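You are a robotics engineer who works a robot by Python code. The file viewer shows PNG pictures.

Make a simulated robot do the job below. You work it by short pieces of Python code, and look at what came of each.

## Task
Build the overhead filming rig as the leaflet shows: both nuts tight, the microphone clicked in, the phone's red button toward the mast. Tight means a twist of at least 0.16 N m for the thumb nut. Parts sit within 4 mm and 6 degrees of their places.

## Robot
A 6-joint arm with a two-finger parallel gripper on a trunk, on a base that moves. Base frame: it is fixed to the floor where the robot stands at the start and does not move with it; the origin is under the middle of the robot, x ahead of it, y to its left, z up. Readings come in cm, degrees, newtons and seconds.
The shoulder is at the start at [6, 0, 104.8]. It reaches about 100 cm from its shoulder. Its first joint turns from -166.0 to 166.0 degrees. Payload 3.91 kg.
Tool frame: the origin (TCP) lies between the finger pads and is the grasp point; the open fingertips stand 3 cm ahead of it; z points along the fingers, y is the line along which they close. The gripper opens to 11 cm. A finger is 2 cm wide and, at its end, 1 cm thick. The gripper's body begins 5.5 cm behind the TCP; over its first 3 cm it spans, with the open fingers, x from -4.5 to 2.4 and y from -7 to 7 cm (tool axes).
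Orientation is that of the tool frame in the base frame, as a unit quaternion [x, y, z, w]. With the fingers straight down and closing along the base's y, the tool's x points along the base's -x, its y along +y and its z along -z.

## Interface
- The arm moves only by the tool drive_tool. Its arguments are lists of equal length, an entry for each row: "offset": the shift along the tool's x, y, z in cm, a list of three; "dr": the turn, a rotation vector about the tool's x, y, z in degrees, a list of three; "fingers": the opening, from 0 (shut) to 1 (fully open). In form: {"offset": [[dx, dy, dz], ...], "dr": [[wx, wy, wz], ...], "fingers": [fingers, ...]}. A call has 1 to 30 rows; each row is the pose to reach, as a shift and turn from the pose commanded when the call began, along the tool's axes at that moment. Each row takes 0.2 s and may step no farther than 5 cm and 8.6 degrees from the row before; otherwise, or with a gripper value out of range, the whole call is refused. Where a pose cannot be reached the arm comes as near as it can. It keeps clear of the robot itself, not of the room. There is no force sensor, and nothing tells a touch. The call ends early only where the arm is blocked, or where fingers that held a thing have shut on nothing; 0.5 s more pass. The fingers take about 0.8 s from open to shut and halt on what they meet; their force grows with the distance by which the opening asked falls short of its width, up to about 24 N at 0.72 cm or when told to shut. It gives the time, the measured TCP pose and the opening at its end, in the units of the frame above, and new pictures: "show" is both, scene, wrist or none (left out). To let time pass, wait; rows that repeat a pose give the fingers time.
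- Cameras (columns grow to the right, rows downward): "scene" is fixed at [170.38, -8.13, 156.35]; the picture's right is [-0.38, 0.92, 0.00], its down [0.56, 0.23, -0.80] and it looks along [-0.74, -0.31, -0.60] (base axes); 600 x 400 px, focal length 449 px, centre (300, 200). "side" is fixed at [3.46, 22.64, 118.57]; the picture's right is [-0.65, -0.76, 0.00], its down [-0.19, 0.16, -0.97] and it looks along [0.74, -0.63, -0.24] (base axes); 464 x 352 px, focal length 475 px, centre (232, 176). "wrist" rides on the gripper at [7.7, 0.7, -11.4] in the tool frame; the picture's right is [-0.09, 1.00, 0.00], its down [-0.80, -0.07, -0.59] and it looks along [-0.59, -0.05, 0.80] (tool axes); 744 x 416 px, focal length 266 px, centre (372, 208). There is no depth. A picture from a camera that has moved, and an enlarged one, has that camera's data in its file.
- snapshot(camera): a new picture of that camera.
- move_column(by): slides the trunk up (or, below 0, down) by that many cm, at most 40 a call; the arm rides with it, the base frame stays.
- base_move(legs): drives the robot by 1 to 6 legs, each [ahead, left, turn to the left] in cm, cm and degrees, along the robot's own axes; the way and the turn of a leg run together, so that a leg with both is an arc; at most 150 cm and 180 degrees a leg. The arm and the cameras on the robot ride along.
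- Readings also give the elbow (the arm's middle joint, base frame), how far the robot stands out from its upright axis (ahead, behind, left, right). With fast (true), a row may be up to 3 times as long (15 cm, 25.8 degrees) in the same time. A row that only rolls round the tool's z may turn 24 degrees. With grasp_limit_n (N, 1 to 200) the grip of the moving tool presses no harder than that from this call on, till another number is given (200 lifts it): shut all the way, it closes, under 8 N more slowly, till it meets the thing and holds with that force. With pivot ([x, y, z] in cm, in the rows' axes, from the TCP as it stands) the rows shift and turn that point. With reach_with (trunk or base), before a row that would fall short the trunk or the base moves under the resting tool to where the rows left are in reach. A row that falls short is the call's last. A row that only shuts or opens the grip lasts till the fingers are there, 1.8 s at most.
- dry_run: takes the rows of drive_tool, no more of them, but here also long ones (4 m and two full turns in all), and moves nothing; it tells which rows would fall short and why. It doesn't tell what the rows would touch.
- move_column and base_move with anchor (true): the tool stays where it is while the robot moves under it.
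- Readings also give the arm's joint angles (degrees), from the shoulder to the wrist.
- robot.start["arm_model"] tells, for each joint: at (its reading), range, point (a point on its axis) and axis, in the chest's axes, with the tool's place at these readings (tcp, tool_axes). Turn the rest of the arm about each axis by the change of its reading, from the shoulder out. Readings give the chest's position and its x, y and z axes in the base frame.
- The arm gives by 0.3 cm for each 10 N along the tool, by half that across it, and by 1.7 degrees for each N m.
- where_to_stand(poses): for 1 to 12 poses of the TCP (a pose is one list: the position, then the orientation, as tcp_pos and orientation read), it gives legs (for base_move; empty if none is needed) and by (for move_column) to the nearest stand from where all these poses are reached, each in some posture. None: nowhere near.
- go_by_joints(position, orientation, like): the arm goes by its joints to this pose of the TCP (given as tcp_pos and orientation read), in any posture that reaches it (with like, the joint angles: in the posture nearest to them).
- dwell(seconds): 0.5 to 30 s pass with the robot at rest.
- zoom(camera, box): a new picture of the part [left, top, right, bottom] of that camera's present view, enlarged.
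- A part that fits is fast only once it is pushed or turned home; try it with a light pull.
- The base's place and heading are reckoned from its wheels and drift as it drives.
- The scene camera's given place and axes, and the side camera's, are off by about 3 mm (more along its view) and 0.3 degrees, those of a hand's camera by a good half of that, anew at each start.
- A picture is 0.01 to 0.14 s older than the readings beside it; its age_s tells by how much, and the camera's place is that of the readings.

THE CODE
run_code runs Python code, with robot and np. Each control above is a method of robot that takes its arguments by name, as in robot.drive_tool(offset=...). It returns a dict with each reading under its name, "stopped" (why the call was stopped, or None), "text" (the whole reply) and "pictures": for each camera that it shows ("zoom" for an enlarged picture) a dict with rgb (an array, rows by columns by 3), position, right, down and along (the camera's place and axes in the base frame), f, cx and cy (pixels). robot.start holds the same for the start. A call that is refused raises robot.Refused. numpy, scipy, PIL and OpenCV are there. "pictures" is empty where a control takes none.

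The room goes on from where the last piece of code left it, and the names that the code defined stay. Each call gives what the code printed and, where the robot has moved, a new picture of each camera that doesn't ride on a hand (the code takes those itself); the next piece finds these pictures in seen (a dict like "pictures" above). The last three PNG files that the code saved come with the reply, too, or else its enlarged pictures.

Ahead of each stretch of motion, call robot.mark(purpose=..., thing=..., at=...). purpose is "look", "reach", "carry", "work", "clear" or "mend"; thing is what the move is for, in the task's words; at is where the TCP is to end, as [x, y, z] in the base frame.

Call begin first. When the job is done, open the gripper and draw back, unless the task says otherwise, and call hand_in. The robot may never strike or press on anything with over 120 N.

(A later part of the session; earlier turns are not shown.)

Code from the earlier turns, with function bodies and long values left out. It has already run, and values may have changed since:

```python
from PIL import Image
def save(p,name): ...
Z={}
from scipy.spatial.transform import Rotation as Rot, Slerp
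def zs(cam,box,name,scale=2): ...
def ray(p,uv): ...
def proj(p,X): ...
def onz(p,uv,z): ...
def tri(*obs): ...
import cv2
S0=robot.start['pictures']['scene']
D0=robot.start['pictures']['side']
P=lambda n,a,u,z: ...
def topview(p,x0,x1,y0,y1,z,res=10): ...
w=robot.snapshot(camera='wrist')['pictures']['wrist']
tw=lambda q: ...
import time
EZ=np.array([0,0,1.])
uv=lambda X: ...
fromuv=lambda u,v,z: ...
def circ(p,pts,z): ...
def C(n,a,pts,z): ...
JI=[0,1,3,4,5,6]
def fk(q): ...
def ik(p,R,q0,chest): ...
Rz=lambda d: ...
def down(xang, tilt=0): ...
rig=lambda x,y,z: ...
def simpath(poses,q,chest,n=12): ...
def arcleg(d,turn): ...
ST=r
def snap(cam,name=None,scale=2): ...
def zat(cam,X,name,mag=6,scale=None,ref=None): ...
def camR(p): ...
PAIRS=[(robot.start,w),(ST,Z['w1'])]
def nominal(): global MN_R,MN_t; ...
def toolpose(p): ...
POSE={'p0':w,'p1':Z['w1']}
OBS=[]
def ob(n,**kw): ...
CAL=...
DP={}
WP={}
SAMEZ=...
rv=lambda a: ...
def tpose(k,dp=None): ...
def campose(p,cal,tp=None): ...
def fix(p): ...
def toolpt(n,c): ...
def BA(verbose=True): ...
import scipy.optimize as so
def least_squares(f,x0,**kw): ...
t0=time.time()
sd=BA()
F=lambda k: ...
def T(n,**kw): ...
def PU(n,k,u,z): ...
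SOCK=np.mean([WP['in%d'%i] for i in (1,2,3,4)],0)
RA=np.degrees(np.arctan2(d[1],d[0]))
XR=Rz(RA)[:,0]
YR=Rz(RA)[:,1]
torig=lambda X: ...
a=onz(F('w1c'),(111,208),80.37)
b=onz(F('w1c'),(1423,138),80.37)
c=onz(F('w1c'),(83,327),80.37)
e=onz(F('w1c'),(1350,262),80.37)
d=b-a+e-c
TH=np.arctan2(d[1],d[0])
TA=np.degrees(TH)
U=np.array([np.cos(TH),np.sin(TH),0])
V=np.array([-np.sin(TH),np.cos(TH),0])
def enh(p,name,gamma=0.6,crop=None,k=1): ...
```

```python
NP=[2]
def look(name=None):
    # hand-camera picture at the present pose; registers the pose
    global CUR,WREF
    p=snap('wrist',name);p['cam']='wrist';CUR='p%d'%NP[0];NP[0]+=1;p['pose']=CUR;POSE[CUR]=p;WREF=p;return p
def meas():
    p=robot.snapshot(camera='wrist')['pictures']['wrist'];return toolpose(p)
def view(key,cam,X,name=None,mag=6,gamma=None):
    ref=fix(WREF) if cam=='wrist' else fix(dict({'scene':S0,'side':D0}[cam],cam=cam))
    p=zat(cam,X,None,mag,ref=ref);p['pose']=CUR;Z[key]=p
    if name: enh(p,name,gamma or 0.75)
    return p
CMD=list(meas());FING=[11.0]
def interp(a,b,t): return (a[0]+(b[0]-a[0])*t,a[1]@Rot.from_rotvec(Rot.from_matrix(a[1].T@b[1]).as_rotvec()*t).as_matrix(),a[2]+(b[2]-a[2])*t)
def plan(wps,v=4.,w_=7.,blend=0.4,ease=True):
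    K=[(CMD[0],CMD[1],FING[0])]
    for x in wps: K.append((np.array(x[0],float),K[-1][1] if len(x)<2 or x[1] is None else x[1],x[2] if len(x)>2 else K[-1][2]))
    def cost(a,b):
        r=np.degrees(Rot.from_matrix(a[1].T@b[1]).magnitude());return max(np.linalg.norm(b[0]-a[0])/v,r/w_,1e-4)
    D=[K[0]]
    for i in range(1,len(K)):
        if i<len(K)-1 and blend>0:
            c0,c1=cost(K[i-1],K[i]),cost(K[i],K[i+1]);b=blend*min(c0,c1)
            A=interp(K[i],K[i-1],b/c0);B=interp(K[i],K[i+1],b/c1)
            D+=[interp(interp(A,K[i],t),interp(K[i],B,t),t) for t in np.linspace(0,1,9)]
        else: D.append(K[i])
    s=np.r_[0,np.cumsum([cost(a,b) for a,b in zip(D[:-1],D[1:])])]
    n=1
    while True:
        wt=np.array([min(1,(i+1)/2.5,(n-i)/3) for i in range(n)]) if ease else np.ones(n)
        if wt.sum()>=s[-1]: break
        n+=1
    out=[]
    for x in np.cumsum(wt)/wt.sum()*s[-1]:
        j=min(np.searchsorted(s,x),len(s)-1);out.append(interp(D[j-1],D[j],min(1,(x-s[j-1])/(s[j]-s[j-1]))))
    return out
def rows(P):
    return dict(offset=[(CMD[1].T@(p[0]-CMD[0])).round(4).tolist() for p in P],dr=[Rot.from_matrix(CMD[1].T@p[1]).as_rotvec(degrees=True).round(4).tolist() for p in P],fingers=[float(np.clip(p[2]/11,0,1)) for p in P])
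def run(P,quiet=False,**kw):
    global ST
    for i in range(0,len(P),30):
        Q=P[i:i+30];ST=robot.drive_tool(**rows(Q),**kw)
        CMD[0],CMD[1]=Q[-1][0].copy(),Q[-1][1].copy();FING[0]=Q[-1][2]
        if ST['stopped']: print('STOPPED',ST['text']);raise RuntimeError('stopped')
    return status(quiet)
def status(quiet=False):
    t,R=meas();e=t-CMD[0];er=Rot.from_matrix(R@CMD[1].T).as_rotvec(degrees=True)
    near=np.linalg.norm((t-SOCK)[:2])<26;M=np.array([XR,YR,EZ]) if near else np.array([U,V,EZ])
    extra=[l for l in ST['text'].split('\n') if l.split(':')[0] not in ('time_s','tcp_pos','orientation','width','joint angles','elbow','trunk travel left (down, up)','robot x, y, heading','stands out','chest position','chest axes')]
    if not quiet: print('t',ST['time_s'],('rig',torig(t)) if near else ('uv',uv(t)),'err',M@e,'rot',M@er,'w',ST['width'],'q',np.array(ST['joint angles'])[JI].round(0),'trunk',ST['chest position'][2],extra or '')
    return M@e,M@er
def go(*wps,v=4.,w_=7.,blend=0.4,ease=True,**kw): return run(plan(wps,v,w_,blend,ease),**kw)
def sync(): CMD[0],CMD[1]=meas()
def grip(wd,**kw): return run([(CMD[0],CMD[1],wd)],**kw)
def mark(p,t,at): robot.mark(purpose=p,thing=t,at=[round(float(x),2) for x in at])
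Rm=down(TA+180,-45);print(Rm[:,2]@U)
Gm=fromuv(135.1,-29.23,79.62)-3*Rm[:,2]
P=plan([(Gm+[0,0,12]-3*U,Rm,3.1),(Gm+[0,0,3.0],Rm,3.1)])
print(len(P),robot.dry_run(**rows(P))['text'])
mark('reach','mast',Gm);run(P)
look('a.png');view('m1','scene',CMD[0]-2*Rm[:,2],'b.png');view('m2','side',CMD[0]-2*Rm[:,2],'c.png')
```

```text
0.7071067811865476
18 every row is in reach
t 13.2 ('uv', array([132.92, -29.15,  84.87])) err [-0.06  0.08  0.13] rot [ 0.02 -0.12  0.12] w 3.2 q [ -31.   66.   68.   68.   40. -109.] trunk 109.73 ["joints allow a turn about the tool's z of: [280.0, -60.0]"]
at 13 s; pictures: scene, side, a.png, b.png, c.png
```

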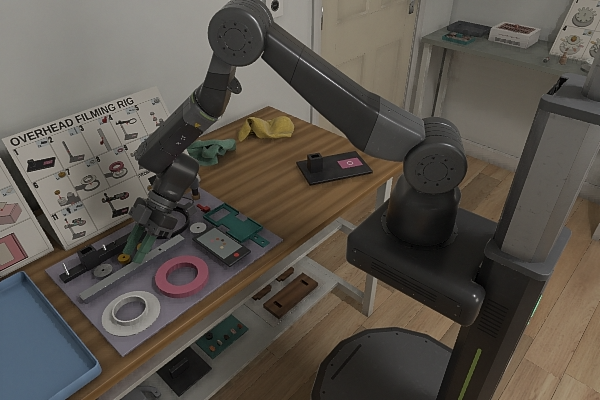

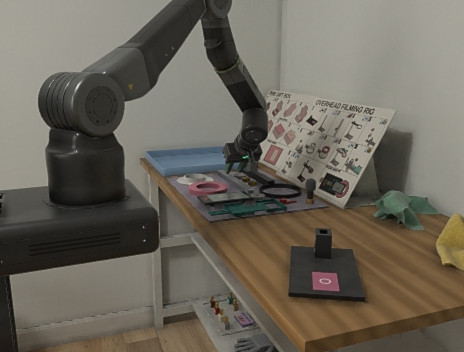

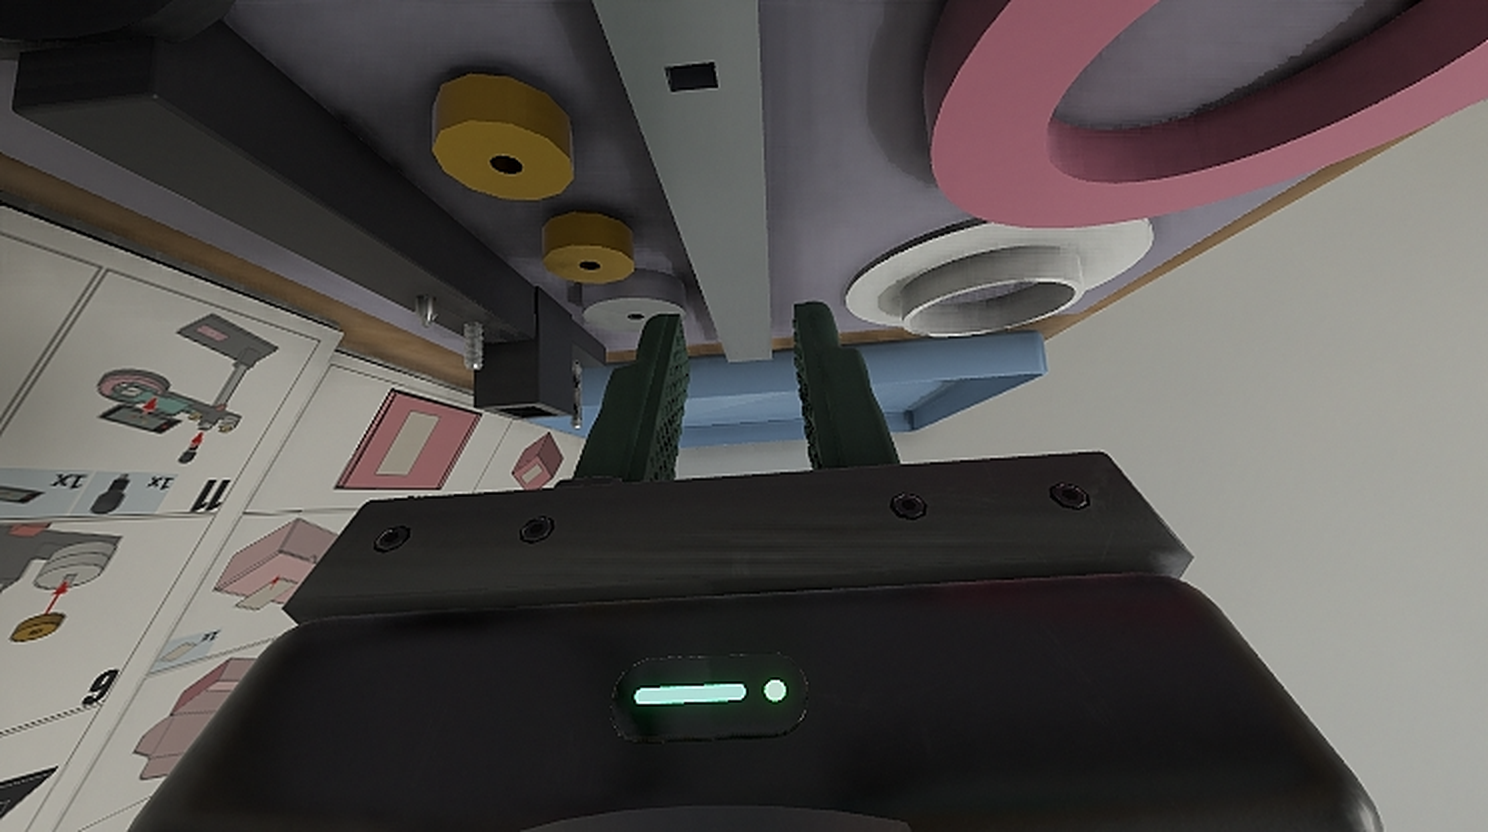

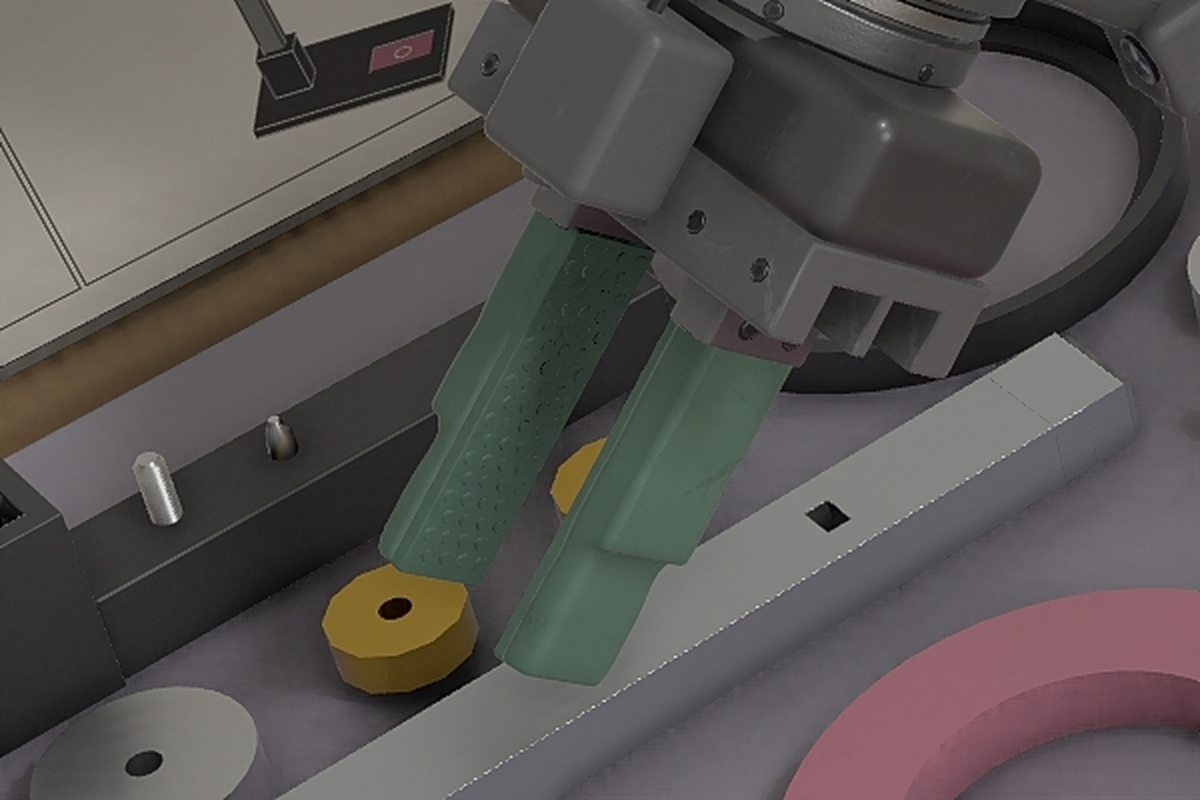

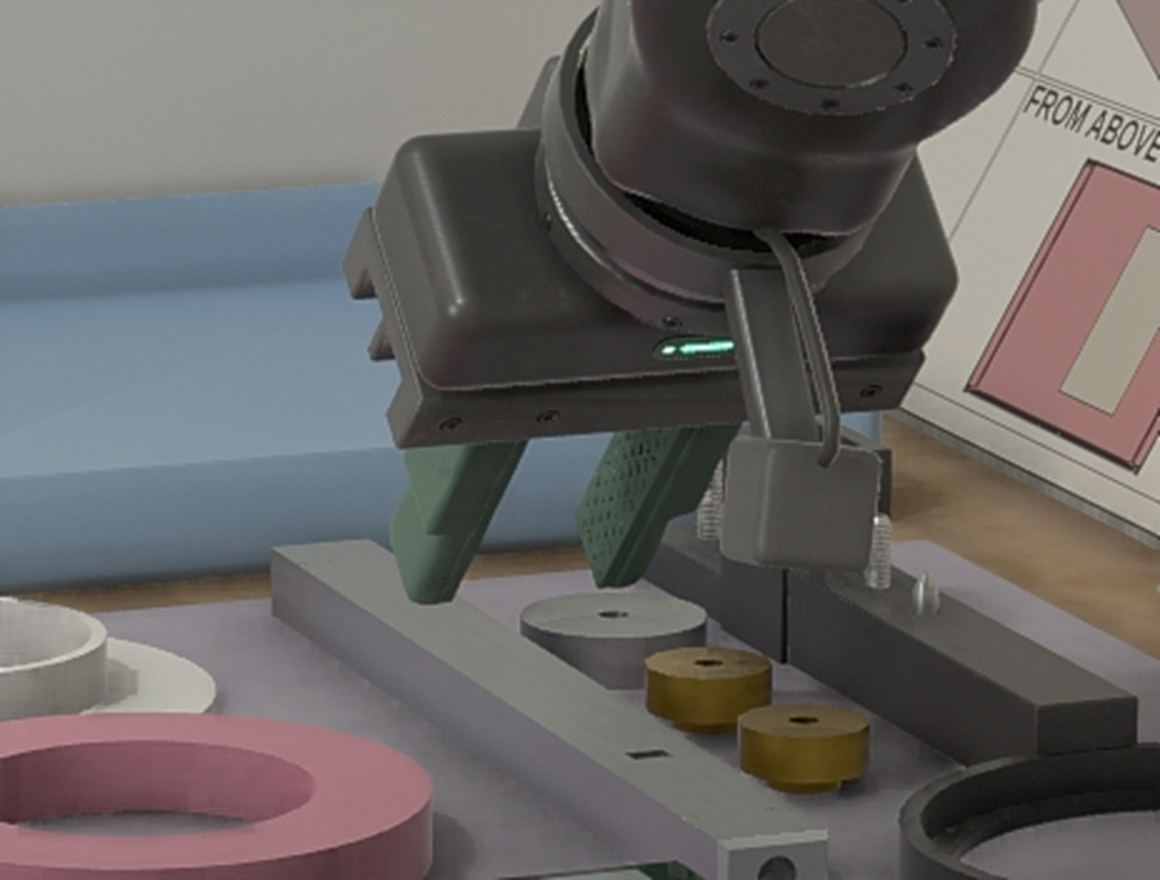

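```python
Z['m0']=WREF
ob('masthole',m0=(692,77),m1=(829,516),m2=(647,754))
ob('n2',m0=(506.5,164),m2=(803,720));ob('n1',m0=(590,265),m1=(395,608),m2=(708,663));ob('w1',m0=(635,316.5),m1=(144,763),m2=(613,614))
ob('Ts1',m2=(451,424));ob('Ts2',m2=(546,416));ob('Ts4',m2=(871,391))
ob('Tb1',m1=(759,269));ob('Tb2',m1=(696,221));ob('Tb4',m1=(489,64))
sd=BA()
for n in ('masthole','n1','n2','w1','in1'): print(n,uv(WP[n]),sd[2][n])
print(uv(tpose(CUR)[0]))
zm=WP['masthole'][2]
for q in [(592,0),(758,0),(727,360),(772,357)]: PU('mast','m0',q,zm)
view('m3','wrist',WP['n2']+[0,0,-.5],'a.png');view('m4','wrist',fromuv(136.5,-38.5,82),'b.png');
```

```text
rms 0.5292353923427928 [('scr1', 'd2', [-2.6, 0.6]), ('sl1', 'd3', [3.9, 0.6])]
odo [1.392, -0.319, -1.324] [0.33 0.25 0.15]
scene [-0.068, -0.064, -0.098, 0.048, -0.301, -0.095, 0.0] [0.28 0.21 0.31 0.06 0.12 0.09 0.  ]
side [-0.062, 0.004, -0.096, -0.097, 0.137, -0.142, -0.001] [0.28 0.12 0.37 0.04 0.14 0.06 0.  ]
wrist [0.164, -0.008, 0.006, -0.138, -0.057, 0.077, 0.0] [0.01 0.02 0.03 0.06 0.04 0.03 0.  ]
tool [2.34, 4.598, 2.523, -6.423, 5.609, 0.974, 3.014, 0.002] [0.01 0.01 0.01 0.03 0.01 0.01 0.03 0.  ]
{'p0': [0.0, 0.0, -0.0, 0.0, -0.0, 0.0], 'p1': [-0.01, -0.01, -0.02, 0.0, 0.02, -0.01], 'p2': [0.01, 0.01, 0.02, 0.01, -0.0, -0.01]}
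masthole [127.73 -29.29  80.23] [0.03 0.03 0.04]
n1 [135.02 -33.7   80.03] [0.04 0.04 0.04]
n2 [129.83 -33.71  80.02] [0.04 0.04 0.04]
w1 [140.52 -33.71  79.83] [0.04 0.04 0.04]
in1 [ 74.8  -26.36  84.24] [0.06 0.05 0.05]
[132.93 -29.14  84.89]
mast uv [126.1  -30.5   80.23] rig [-47.99 -20.5   80.23]
mast uv [126.4  -28.09  80.23] rig [-47.07 -22.75  80.23]
mast uv [147.36 -30.52  80.23] rig [-66.55 -30.85  80.23]
mast uv [147.47 -28.09  80.23] rig [-65.47 -33.03  80.23]
at 13 s; pictures: a.png, b.png
```

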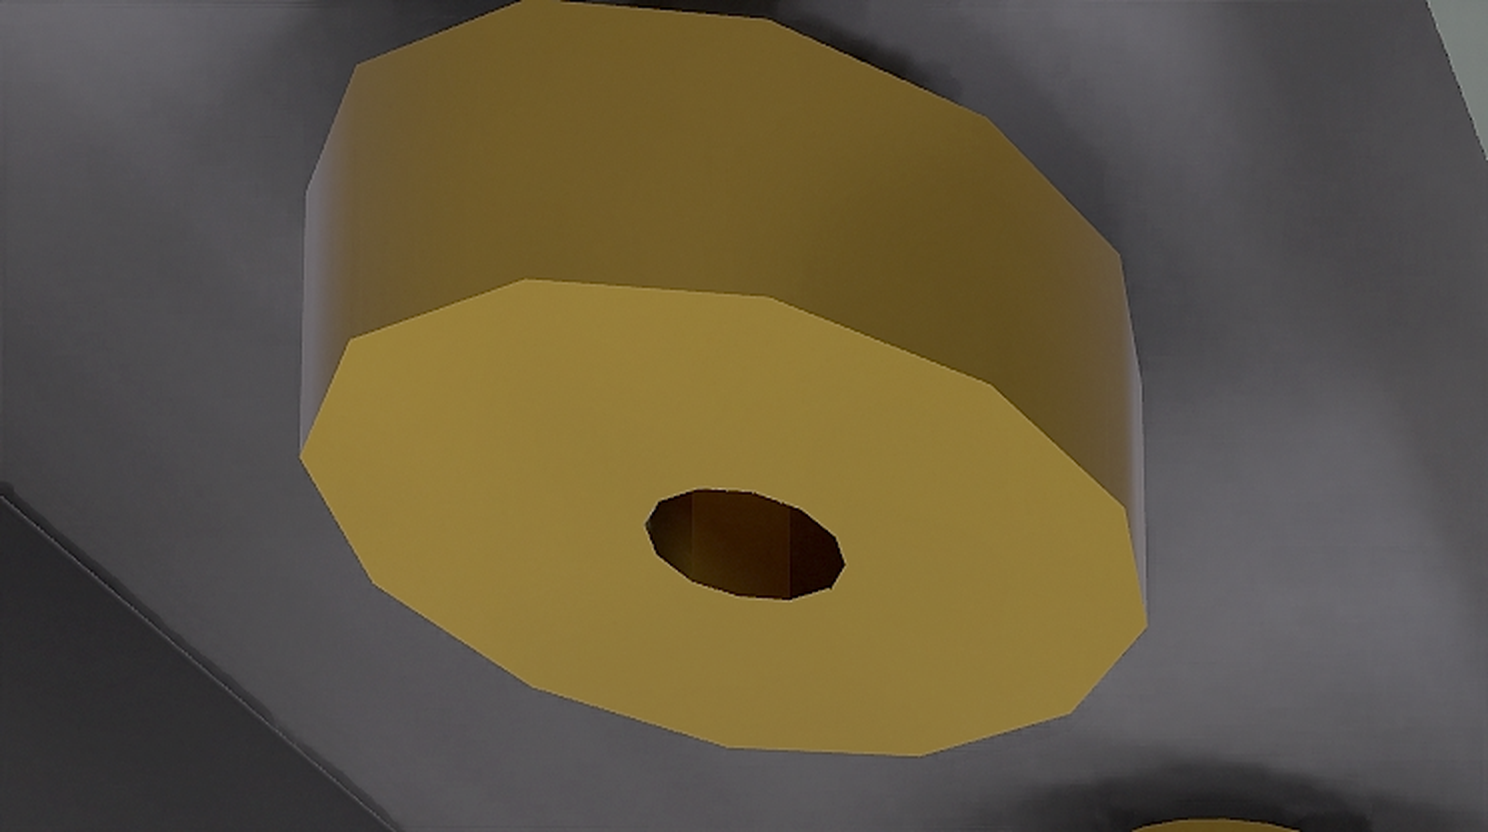

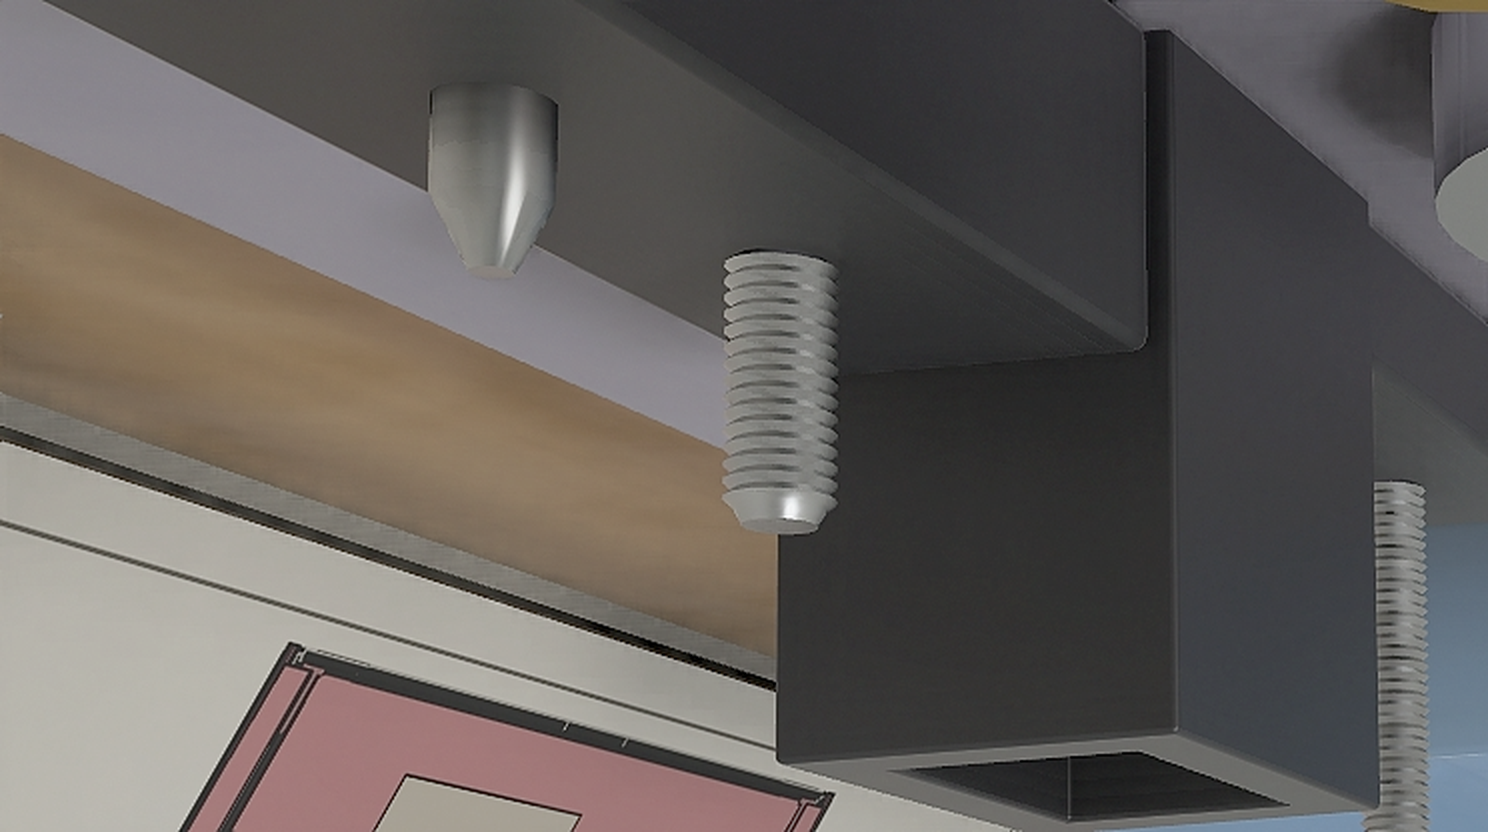

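```python
def setrig():
    global SOCK,RA,XR,YR
    SOCK=np.mean([WP['in%d'%i] for i in (1,2,3,4)],0);d=WP['target']-SOCK;RA=np.degrees(np.arctan2(d[1],d[0]));XR=Rz(RA)[:,0];YR=Rz(RA)[:,1];print(SOCK,RA,WP['target'][2])
setrig()
MAT=78.63
Gm=fromuv(135.1,-29.30,79.47)-3*Rm[:,2]
sync();go((Gm,Rm,3.1),v=2)
grip(0)
look('a.png');view('m5','scene',CMD[0]+2*Rm[:,2],'b.png');
```

```text
[ 60.71 -49.36  84.24] 130.3963565169946 79.28724617255529
t 14.5 ('uv', array([132.9 , -29.28,  81.57])) err [-0.08  0.02 -0.03] rot [ 0.09 -0.13  0.05] w 3.2 q [ -30.   69.   66.   70.   40. -112.] trunk 109.73 ["joints allow a turn about the tool's z of: [280.0, -60.0]"]
t 15.2 ('uv', array([132.94, -29.3 ,  81.55])) err [-0.04  0.   -0.04] rot [ 0.11 -0.09  0.05] w 2.32 q [ -30.   69.   66.   70.   40. -112.] trunk 109.73 ["joints allow a turn about the tool's z of: [280.0, -60.0]"]
at 15 s; pictures: scene, side, a.png, b.png
```

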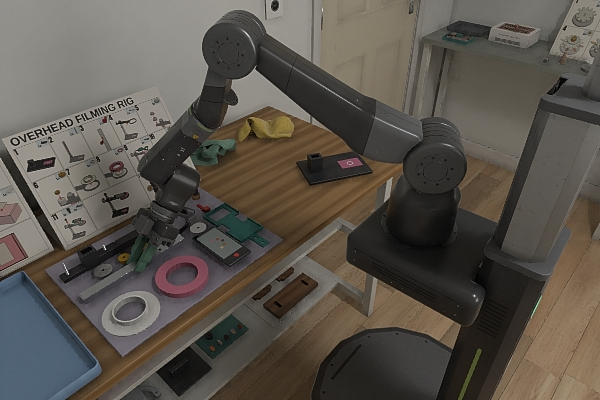

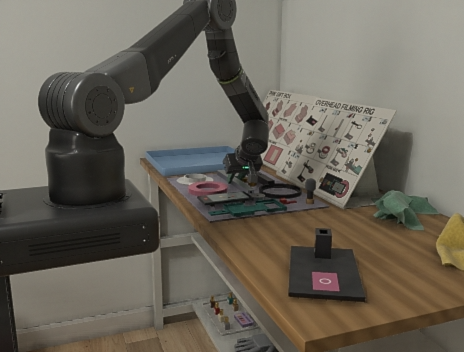

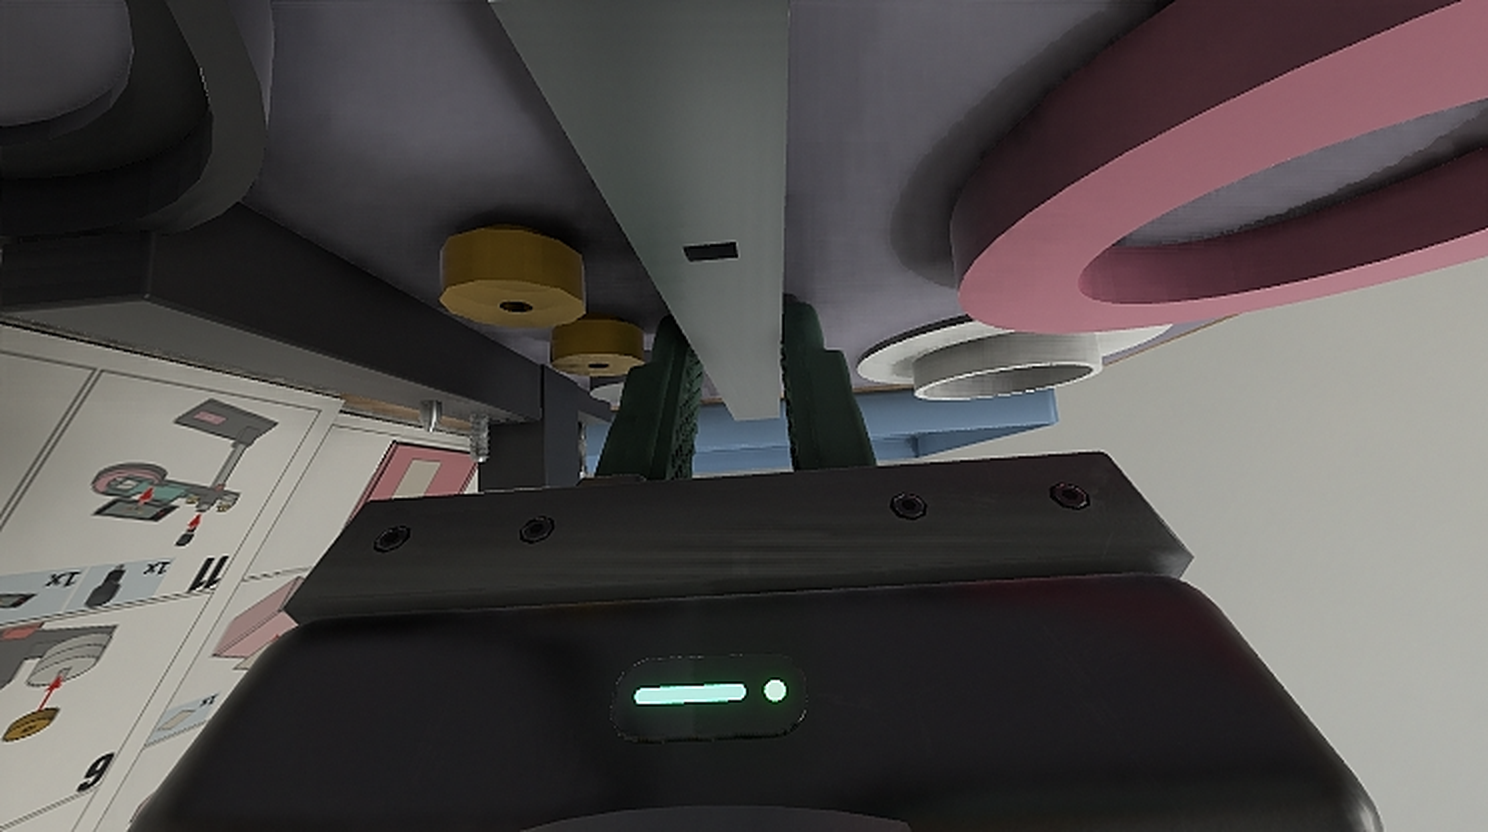

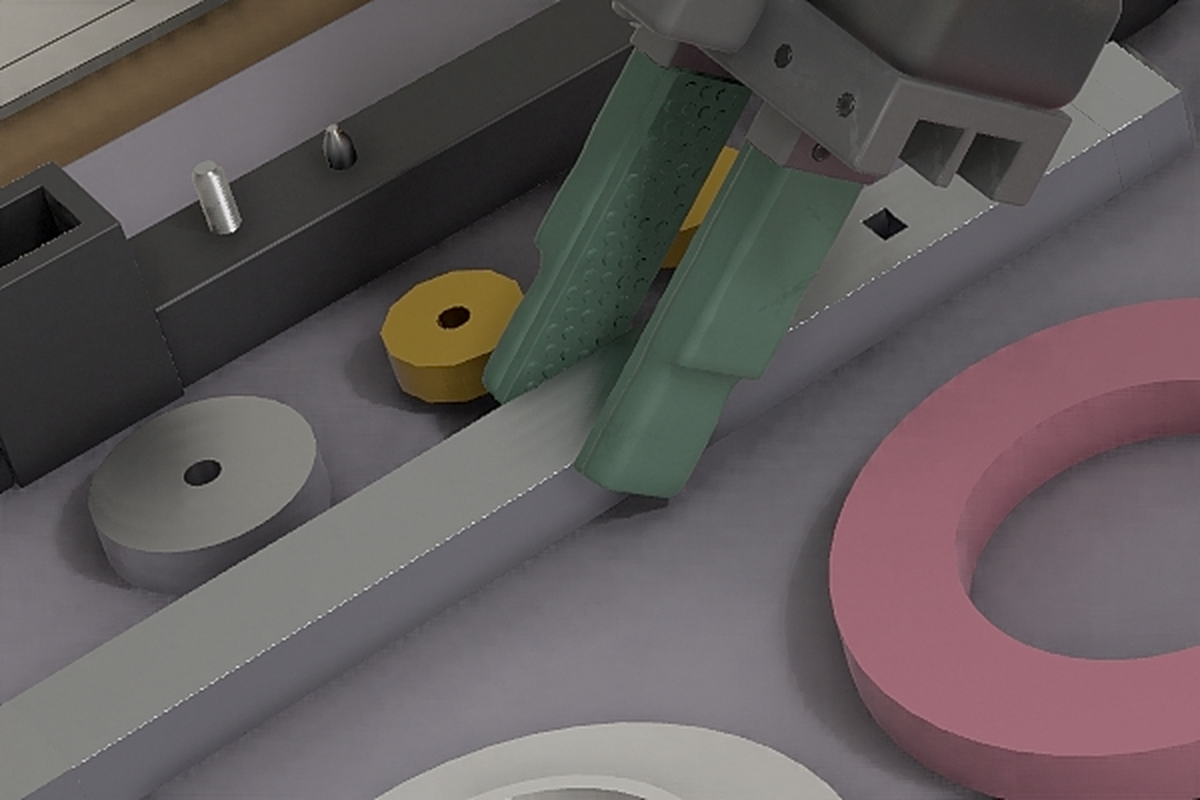

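```python
def hold(o,Ro):
    global HELD
    t,R=meas();HELD=(R.T@(o-t),R.T@Ro)
def tcpfor(o,Ro):
    R=Ro@HELD[1].T;return o-R@HELD[0],R
def objnow():
    t,R=meas();return t+R@HELD[0],R@HELD[1]
Z['m6']=WREF;view('m7','wrist',fromuv(148,-29.3,80.2))
hold(fromuv(148.02,-29.3,79.43),np.c_[-V,EZ,-U])
RR=Rz(RA)
sync()
e0=tcpfor(rig(0,0,SOCK[2]+0.8),RR);e1=tcpfor(rig(0,0,SOCK[2]+4),RR)
P=plan([(CMD[0]+[0,0,14],None,0),e1,e0],v=3.5,w_=6.5)
for p in P[::3]: print(uv(p[0]+p[1]@HELD[0]),uv(p[0]+p[1]@(HELD[0]+27*HELD[1][:,2])),uv(p[0]-20.5*p[1][:,2]))
print(len(P),robot.dry_run(**rows(P[-30:]))['text'])
```

```text
[148.02 -29.3   80.78] [121.02 -29.3   80.78] [118.42 -29.34  97.37]
[147.74 -29.38  90.17] [120.74 -29.19  90.29] [118.21 -29.33 106.88]
[139.98 -31.31  92.46] [113.67 -26.4   96.03] [112.69 -29.36 112.53]
[130.43 -32.83  91.06] [106.4  -23.75  99.36] [106.45 -30.08 114.91]
[120.26 -33.44  89.58] [ 99.84 -21.89 102.94] [100.05 -31.43 116.75]
[109.69 -33.05  88.28] [ 93.84 -20.99 106.51] [ 93.29 -33.23 117.98]
[ 98.97 -31.65  87.42] [ 88.15 -21.1  109.8 ] [ 86.03 -35.25 118.58]
[ 88.37 -29.36  87.2 ] [ 82.52 -22.18 112.56] [ 78.17 -37.24 118.59]
[ 78.16 -26.4   87.77] [ 76.66 -24.09 114.63] [ 69.68 -38.95 118.13]
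[ 74.12 -25.05  85.04] [ 74.12 -25.05 112.04] [ 66.   -39.52 114.64]
28 every row is in reach
at 15 s; pictures: scene, side, 057_zoom.png
```

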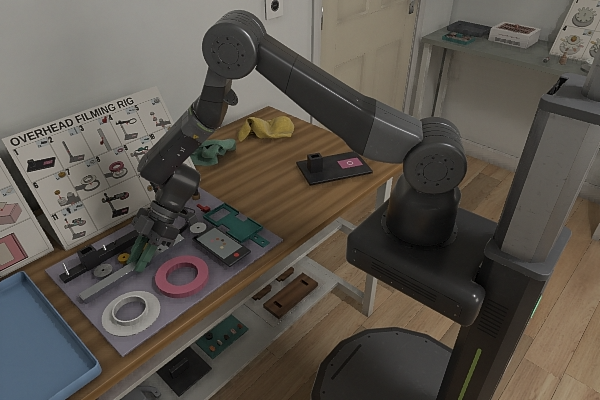

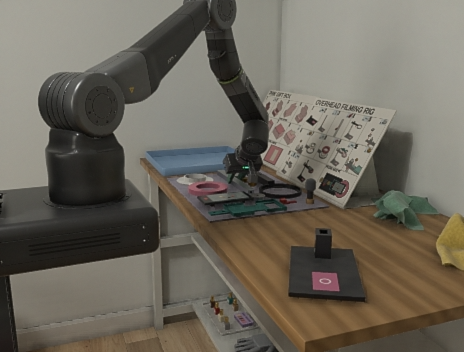

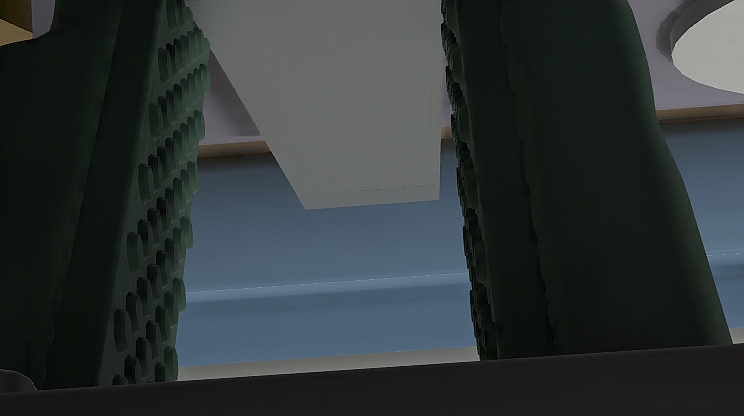

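```python
mark('carry','mast',tcpfor(rig(0,0,79.3),RR)[0])
run(P)
look();view('a1','scene',SOCK+[0,0,3],'a.png');view('a2','side',SOCK+[0,0,3],'b.png');view('a3','wrist',SOCK,'c.png')
o,R=objnow();print(torig(o),Rot.from_matrix(RR.T@R).as_rotvec(degrees=True))
```

```text
t 21.9 ('rig', array([  0.09,   1.88, 100.39])) err [ 0.09 -0.24  0.27] rot [ 0.43 -0.06 -0.07] w 2.32 q [ 19.  57.  61.   9. 106.  12.] trunk 109.88 ["joints allow a turn about the tool's z of: [160.0, -180.0]"]
[ 0.1  -0.13 85.3 ] [ 0.43 -0.06 -0.07]
at 22 s; pictures: scene, side, a.png, b.png, c.png
```

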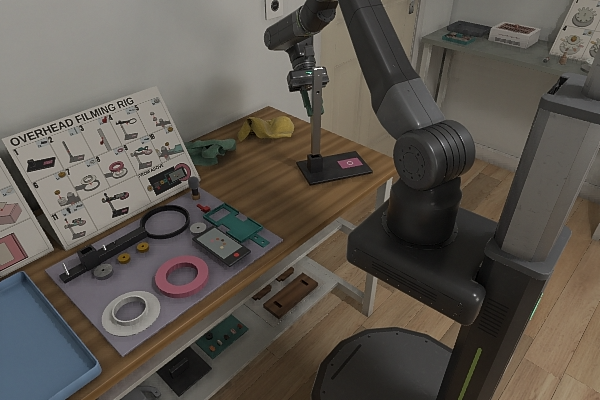

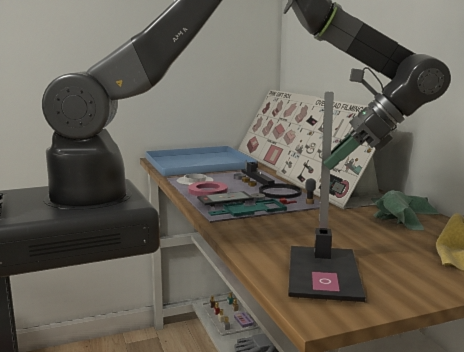

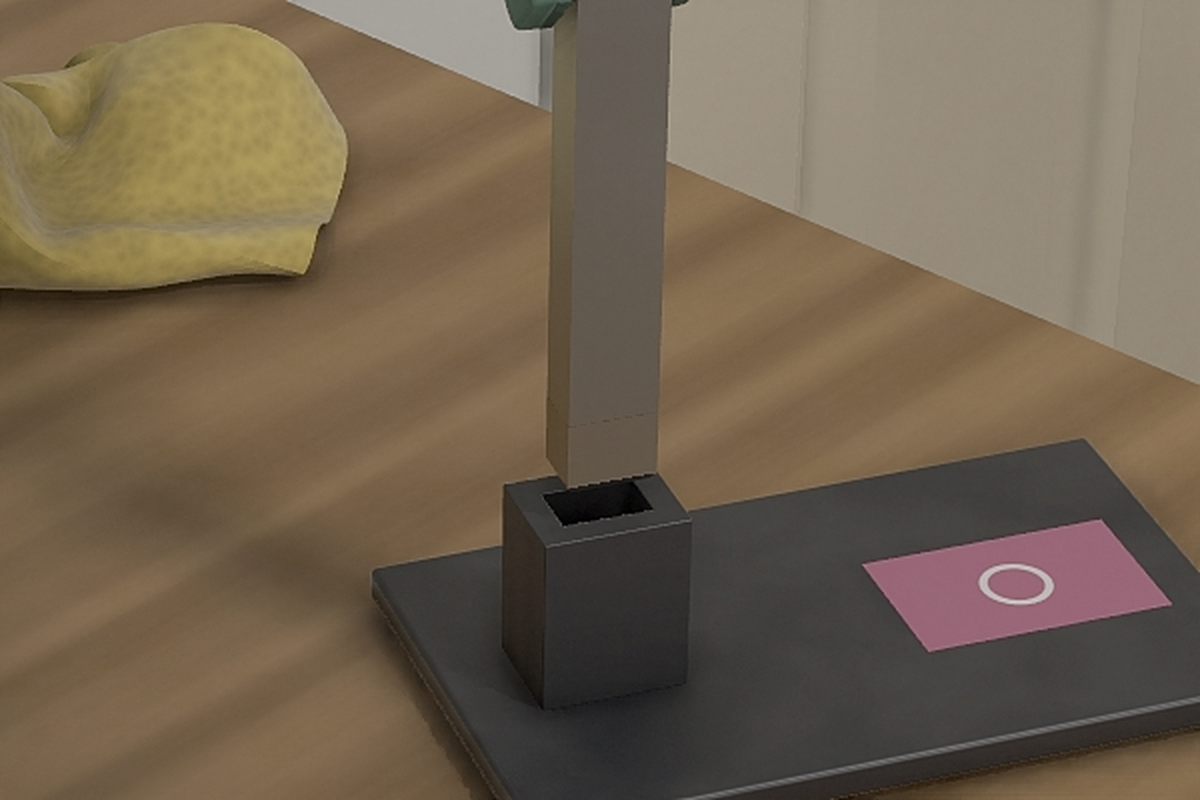

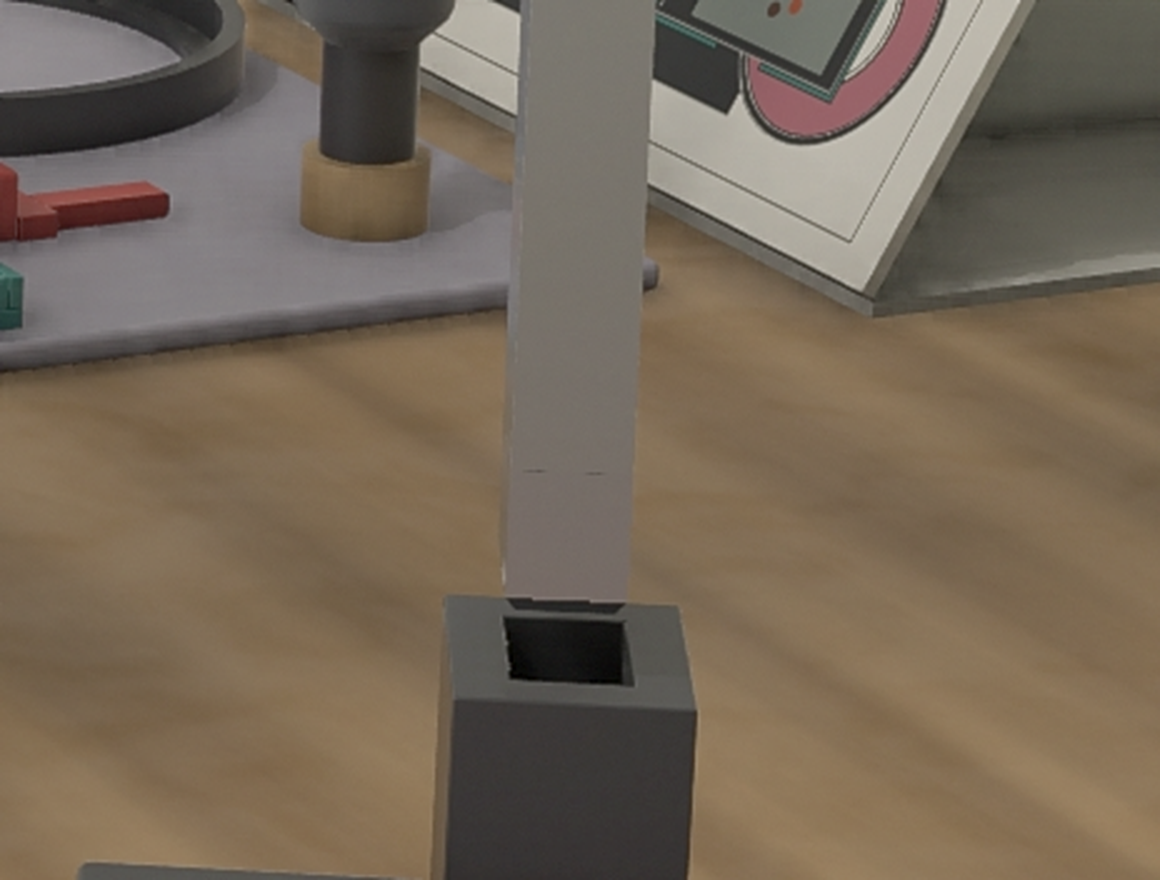

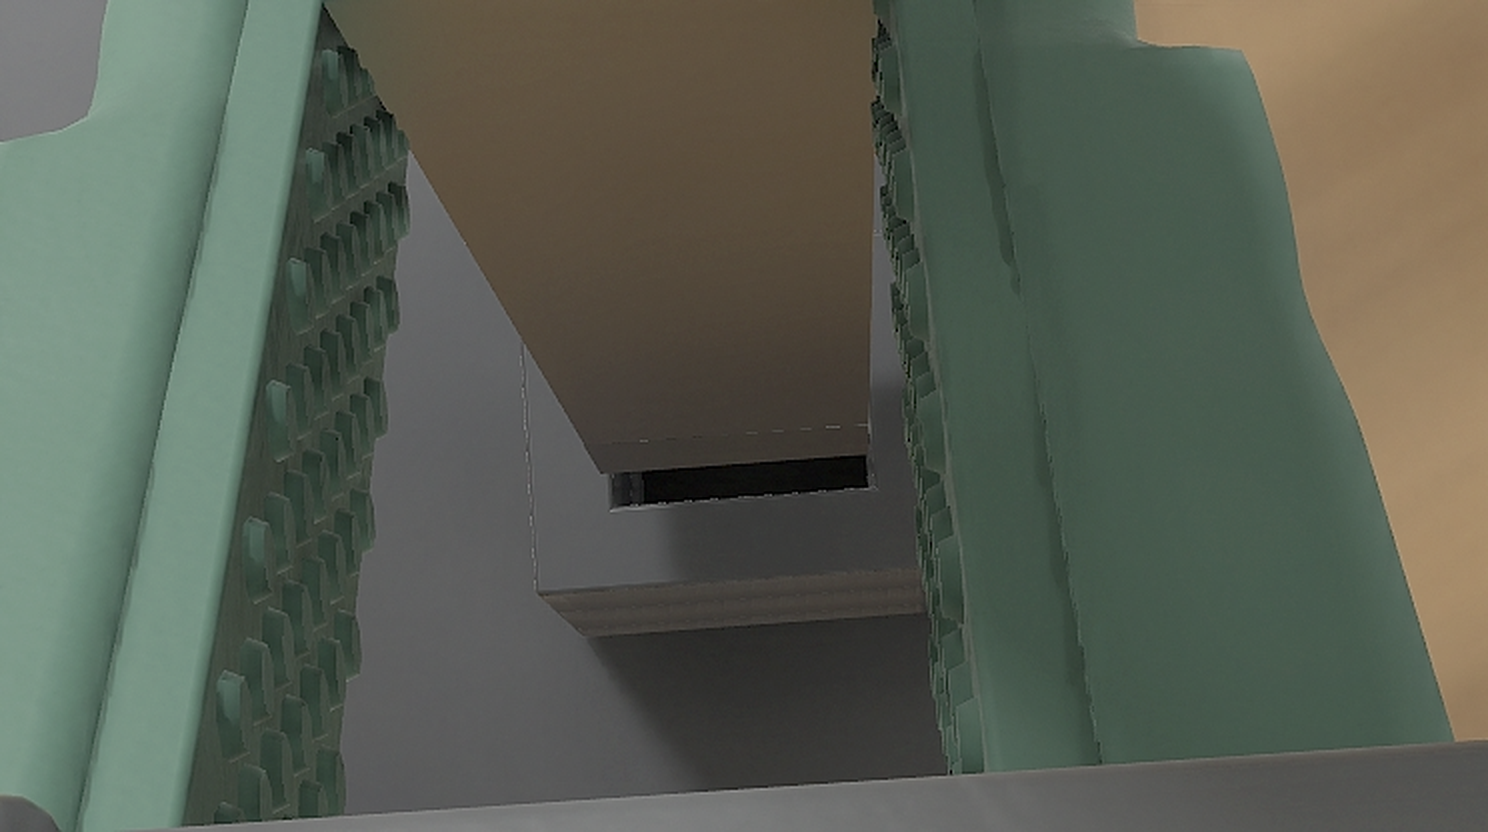

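```python
def fitpose(obs,o0,R0,sp=0.3,sr=0.5):
    FP={k:F(k) for k,_,_ in obs}
    def res(x):
        o=o0+x[:3];R=rv(x[3:])@R0
        return np.r_[np.concatenate([proj(FP[k],o+R@np.array(m))-u for k,u,m in obs]),x[:3]/sp,x[3:]/sr]
    s=so.least_squares(res,np.zeros(6),method='lm');o=o0+s.x[:3];R=rv(s.x[3:])@R0
    print('fit res',s.fun[:-6].round(1),'shift',RR.T@s.x[:3],RR.T@s.x[3:]);return o,R
ob('in4',a3=(610,511),a2=(634,685),a1=(633,477));ob('in1',a3=(876,488),a2=(624,622),a1=(542,493))
ob('in2',a2=(503,616),a1=(562,526));ob('in3',a2=(511,679),a1=(653,510))
BA();setrig();RR=Rz(RA)
o,R=objnow()
o,R=fitpose([('a1',(567,485),(-1.2,-.8,.25)),('a1',(657,471),(1.2,-.8,.25)),('a1',(547,456),(-1.2,.8,.25)),('a2',(506,598),(1.2,-.8,.25)),('a2',(628,603),(1.2,.8,.25)),('a3',(602,474),(1.2,.8,.25)),('a3',(868,455),(-1.2,.8,.25))],o,R,sr=0.1)
print(torig(o),Rot.from_matrix(RR.T@R).as_rotvec(degrees=True))
def box(x0,x1,y0,y1,z0,z1):
    c=[np.array([x,y,z]) for x in (x0,x1) for y in (y0,y1) for z in (z0,z1)]
    return [np.array([c[i],c[j]]) for i in range(8) for j in range(i+1,8) if bin(i^j).count('1')==1]
def ring(cx,cy,z,r,n=72,ph=0):
    t=np.linspace(0,2*np.pi,n+1)+np.radians(ph);return [np.c_[cx+r*np.cos(t),cy+r*np.sin(t),np.full(n+1,z)]]
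def overlay(key,name,*models,gamma=0.75):
    p=F(key);im=(255*(p['rgb']/255.)**gamma).astype(np.uint8);im=cv2.resize(im,None,fx=p['sc'],fy=p['sc'],interpolation=cv2.INTER_CUBIC)
    for i,(L,o,R) in enumerate(models):
        for l in L: cv2.polylines(im,[np.round((proj(p,o+l@R.T)-.5)*16).astype(np.int32)],False,[(0,255,0),(255,255,0),(0,255,255)][i%3],1,cv2.LINE_AA,4)
    Image.fromarray(im).save(name)
MASTM=box(-1.2,1.2,-.8,.8,.25,26.75)
view('a4','scene',rig(0,3,108));view('a5','side',rig(0,3,108))
overlay('a4','a.png',(MASTM,o,R));overlay('a5','b.png',(MASTM,o,R))
```

```text
rms 0.5679844676721464 [('scr1', 'd2', [-2.6, 0.5]), ('sl1', 'd3', [3.9, 0.7])]
odo [1.39, -0.316, -1.354] [0.32 0.25 0.15]
scene [-0.08, -0.062, -0.146, 0.047, -0.288, -0.111, -0.0] [0.28 0.21 0.3  0.06 0.12 0.09 0.  ]
side [-0.058, -0.014, -0.181, -0.102, 0.123, -0.139, -0.001] [0.28 0.12 0.36 0.04 0.14 0.06 0.  ]
wrist [0.167, -0.003, -0.005, -0.136, -0.065, 0.084, -0.0] [0.01 0.02 0.03 0.06 0.04 0.03 0.  ]
tool [2.341, 4.6, 2.525, -6.435, 5.613, 0.975, 3.008, 0.003] [0.01 0.01 0.01 0.03 0.01 0.01 0.03 0.  ]
{'p0': [-0.0, 0.0, -0.0, -0.0, -0.0, 0.0], 'p1': [-0.02, 0.01, -0.01, 0.01, 0.03, -0.02], 'p2': [0.02, 0.01, 0.02, 0.02, -0.0, -0.02], 'p3': [0.0, -0.0, -0.0, 0.0, 0.0, 0.0], 'p4': [0.0, -0.02, -0.01, -0.01, -0.0, -0.01]}
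[ 60.68 -49.32  84.26] 130.3996006478749 79.29583145531365
fit res [ 0.8  3.3 -0.2  1.2 -0.9  0.7 -1.8 -1.8 -1.5 -1.4 -0.8  2.2 -0.2  1.2] shift [-0.03 -0.03 -0.1 ] [-0.01  0.06  0.04]
[ 0.03 -0.15 85.19] [ 0.42  0.01 -0.04]
at 22 s; pictures: a.png, b.png
```

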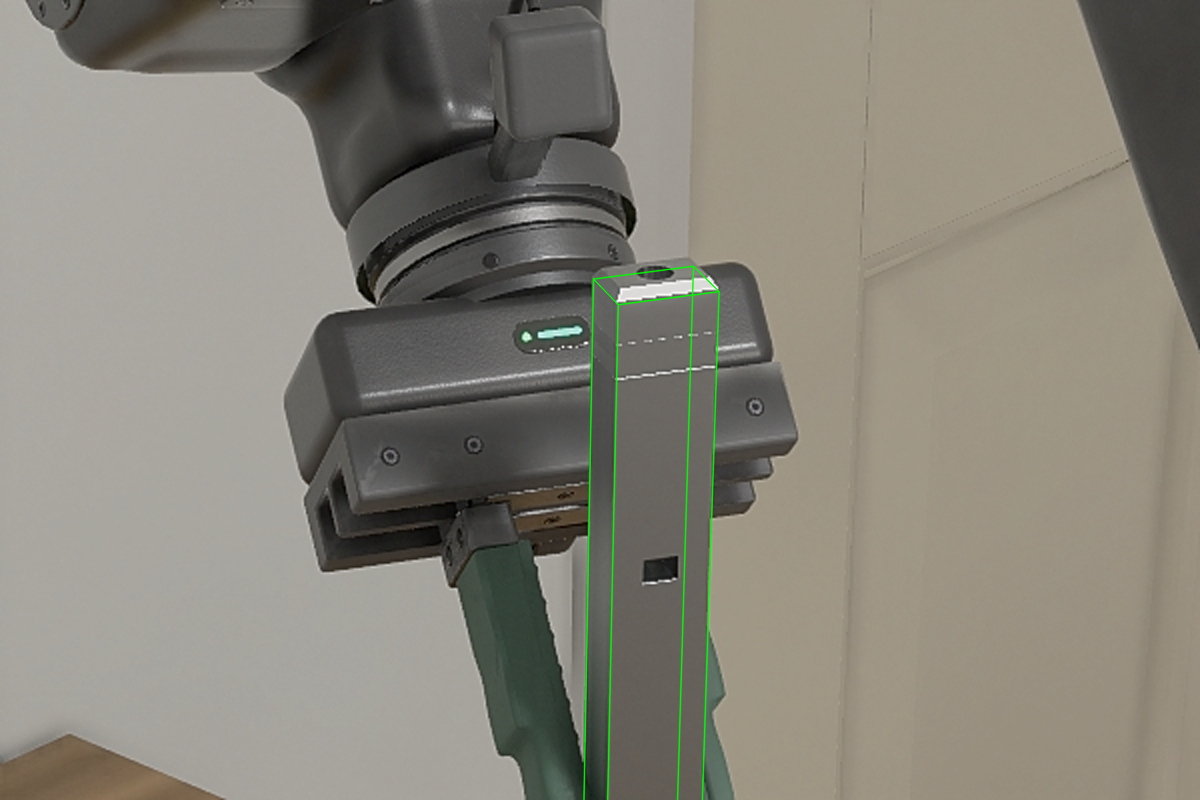

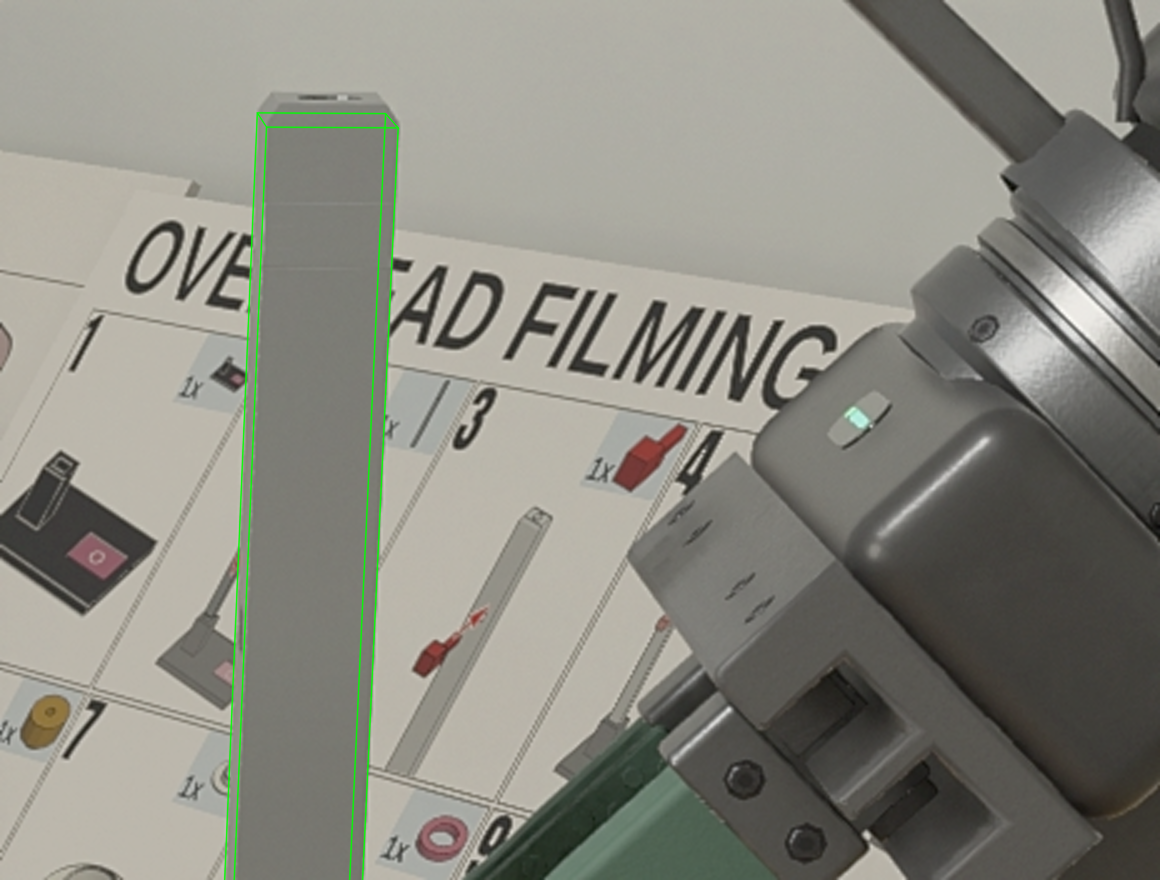

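```python
ob('Ts1',a4=(390,456));ob('Ts2',a4=(473,444.5));ob('Ts4',a4=(755.5,406.5))
hold(o,R)
def objrep():
    o,R=objnow();e=Rot.from_matrix(RR.T@R).as_rotvec(degrees=True);print('  obj',torig(o),e);return torig(o),e
sync();go(tcpfor(rig(0,0,SOCK[2]+0.15),RR),v=1)
a,e=objrep()
if np.abs(a[:2]).max()<0.07:
    sync();go(tcpfor(rig(0,0,SOCK[2]-0.8),RR),v=0.5);a,e=objrep()
look();view('a1','scene',SOCK+[0,0,3],'a.png') if False else None
view('a6','scene',SOCK+[0,0,3],'a.png');view('a7','side',SOCK+[0,0,1],'b.png');
```

```text
t 22.9 ('rig', array([-0.03,  2.11, 99.64])) err [-0.05 -0.04  0.04] rot [0.02 0.09 0.03] w 2.32 q [ 19.  58.  60.   9. 106.  12.] trunk 109.88 ["joints allow a turn about the tool's z of: [160.0, -180.0]"]
  obj [-0.07 -0.03 84.45] [0.02 0.09 0.03]
t 24.0 ('rig', array([-0.04,  2.24, 98.55])) err [-0.05  0.09 -0.09] rot [-0.2 -0.   0.1] w 2.32 q [ 19.  59.  60.   9. 105.  11.] trunk 109.88 ["joints allow a turn about the tool's z of: [160.0, -180.0]"]
  obj [-0.05  0.04 83.37] [-0.2 -0.   0.1]
at 24 s; pictures: scene, side, a.png, b.png
```

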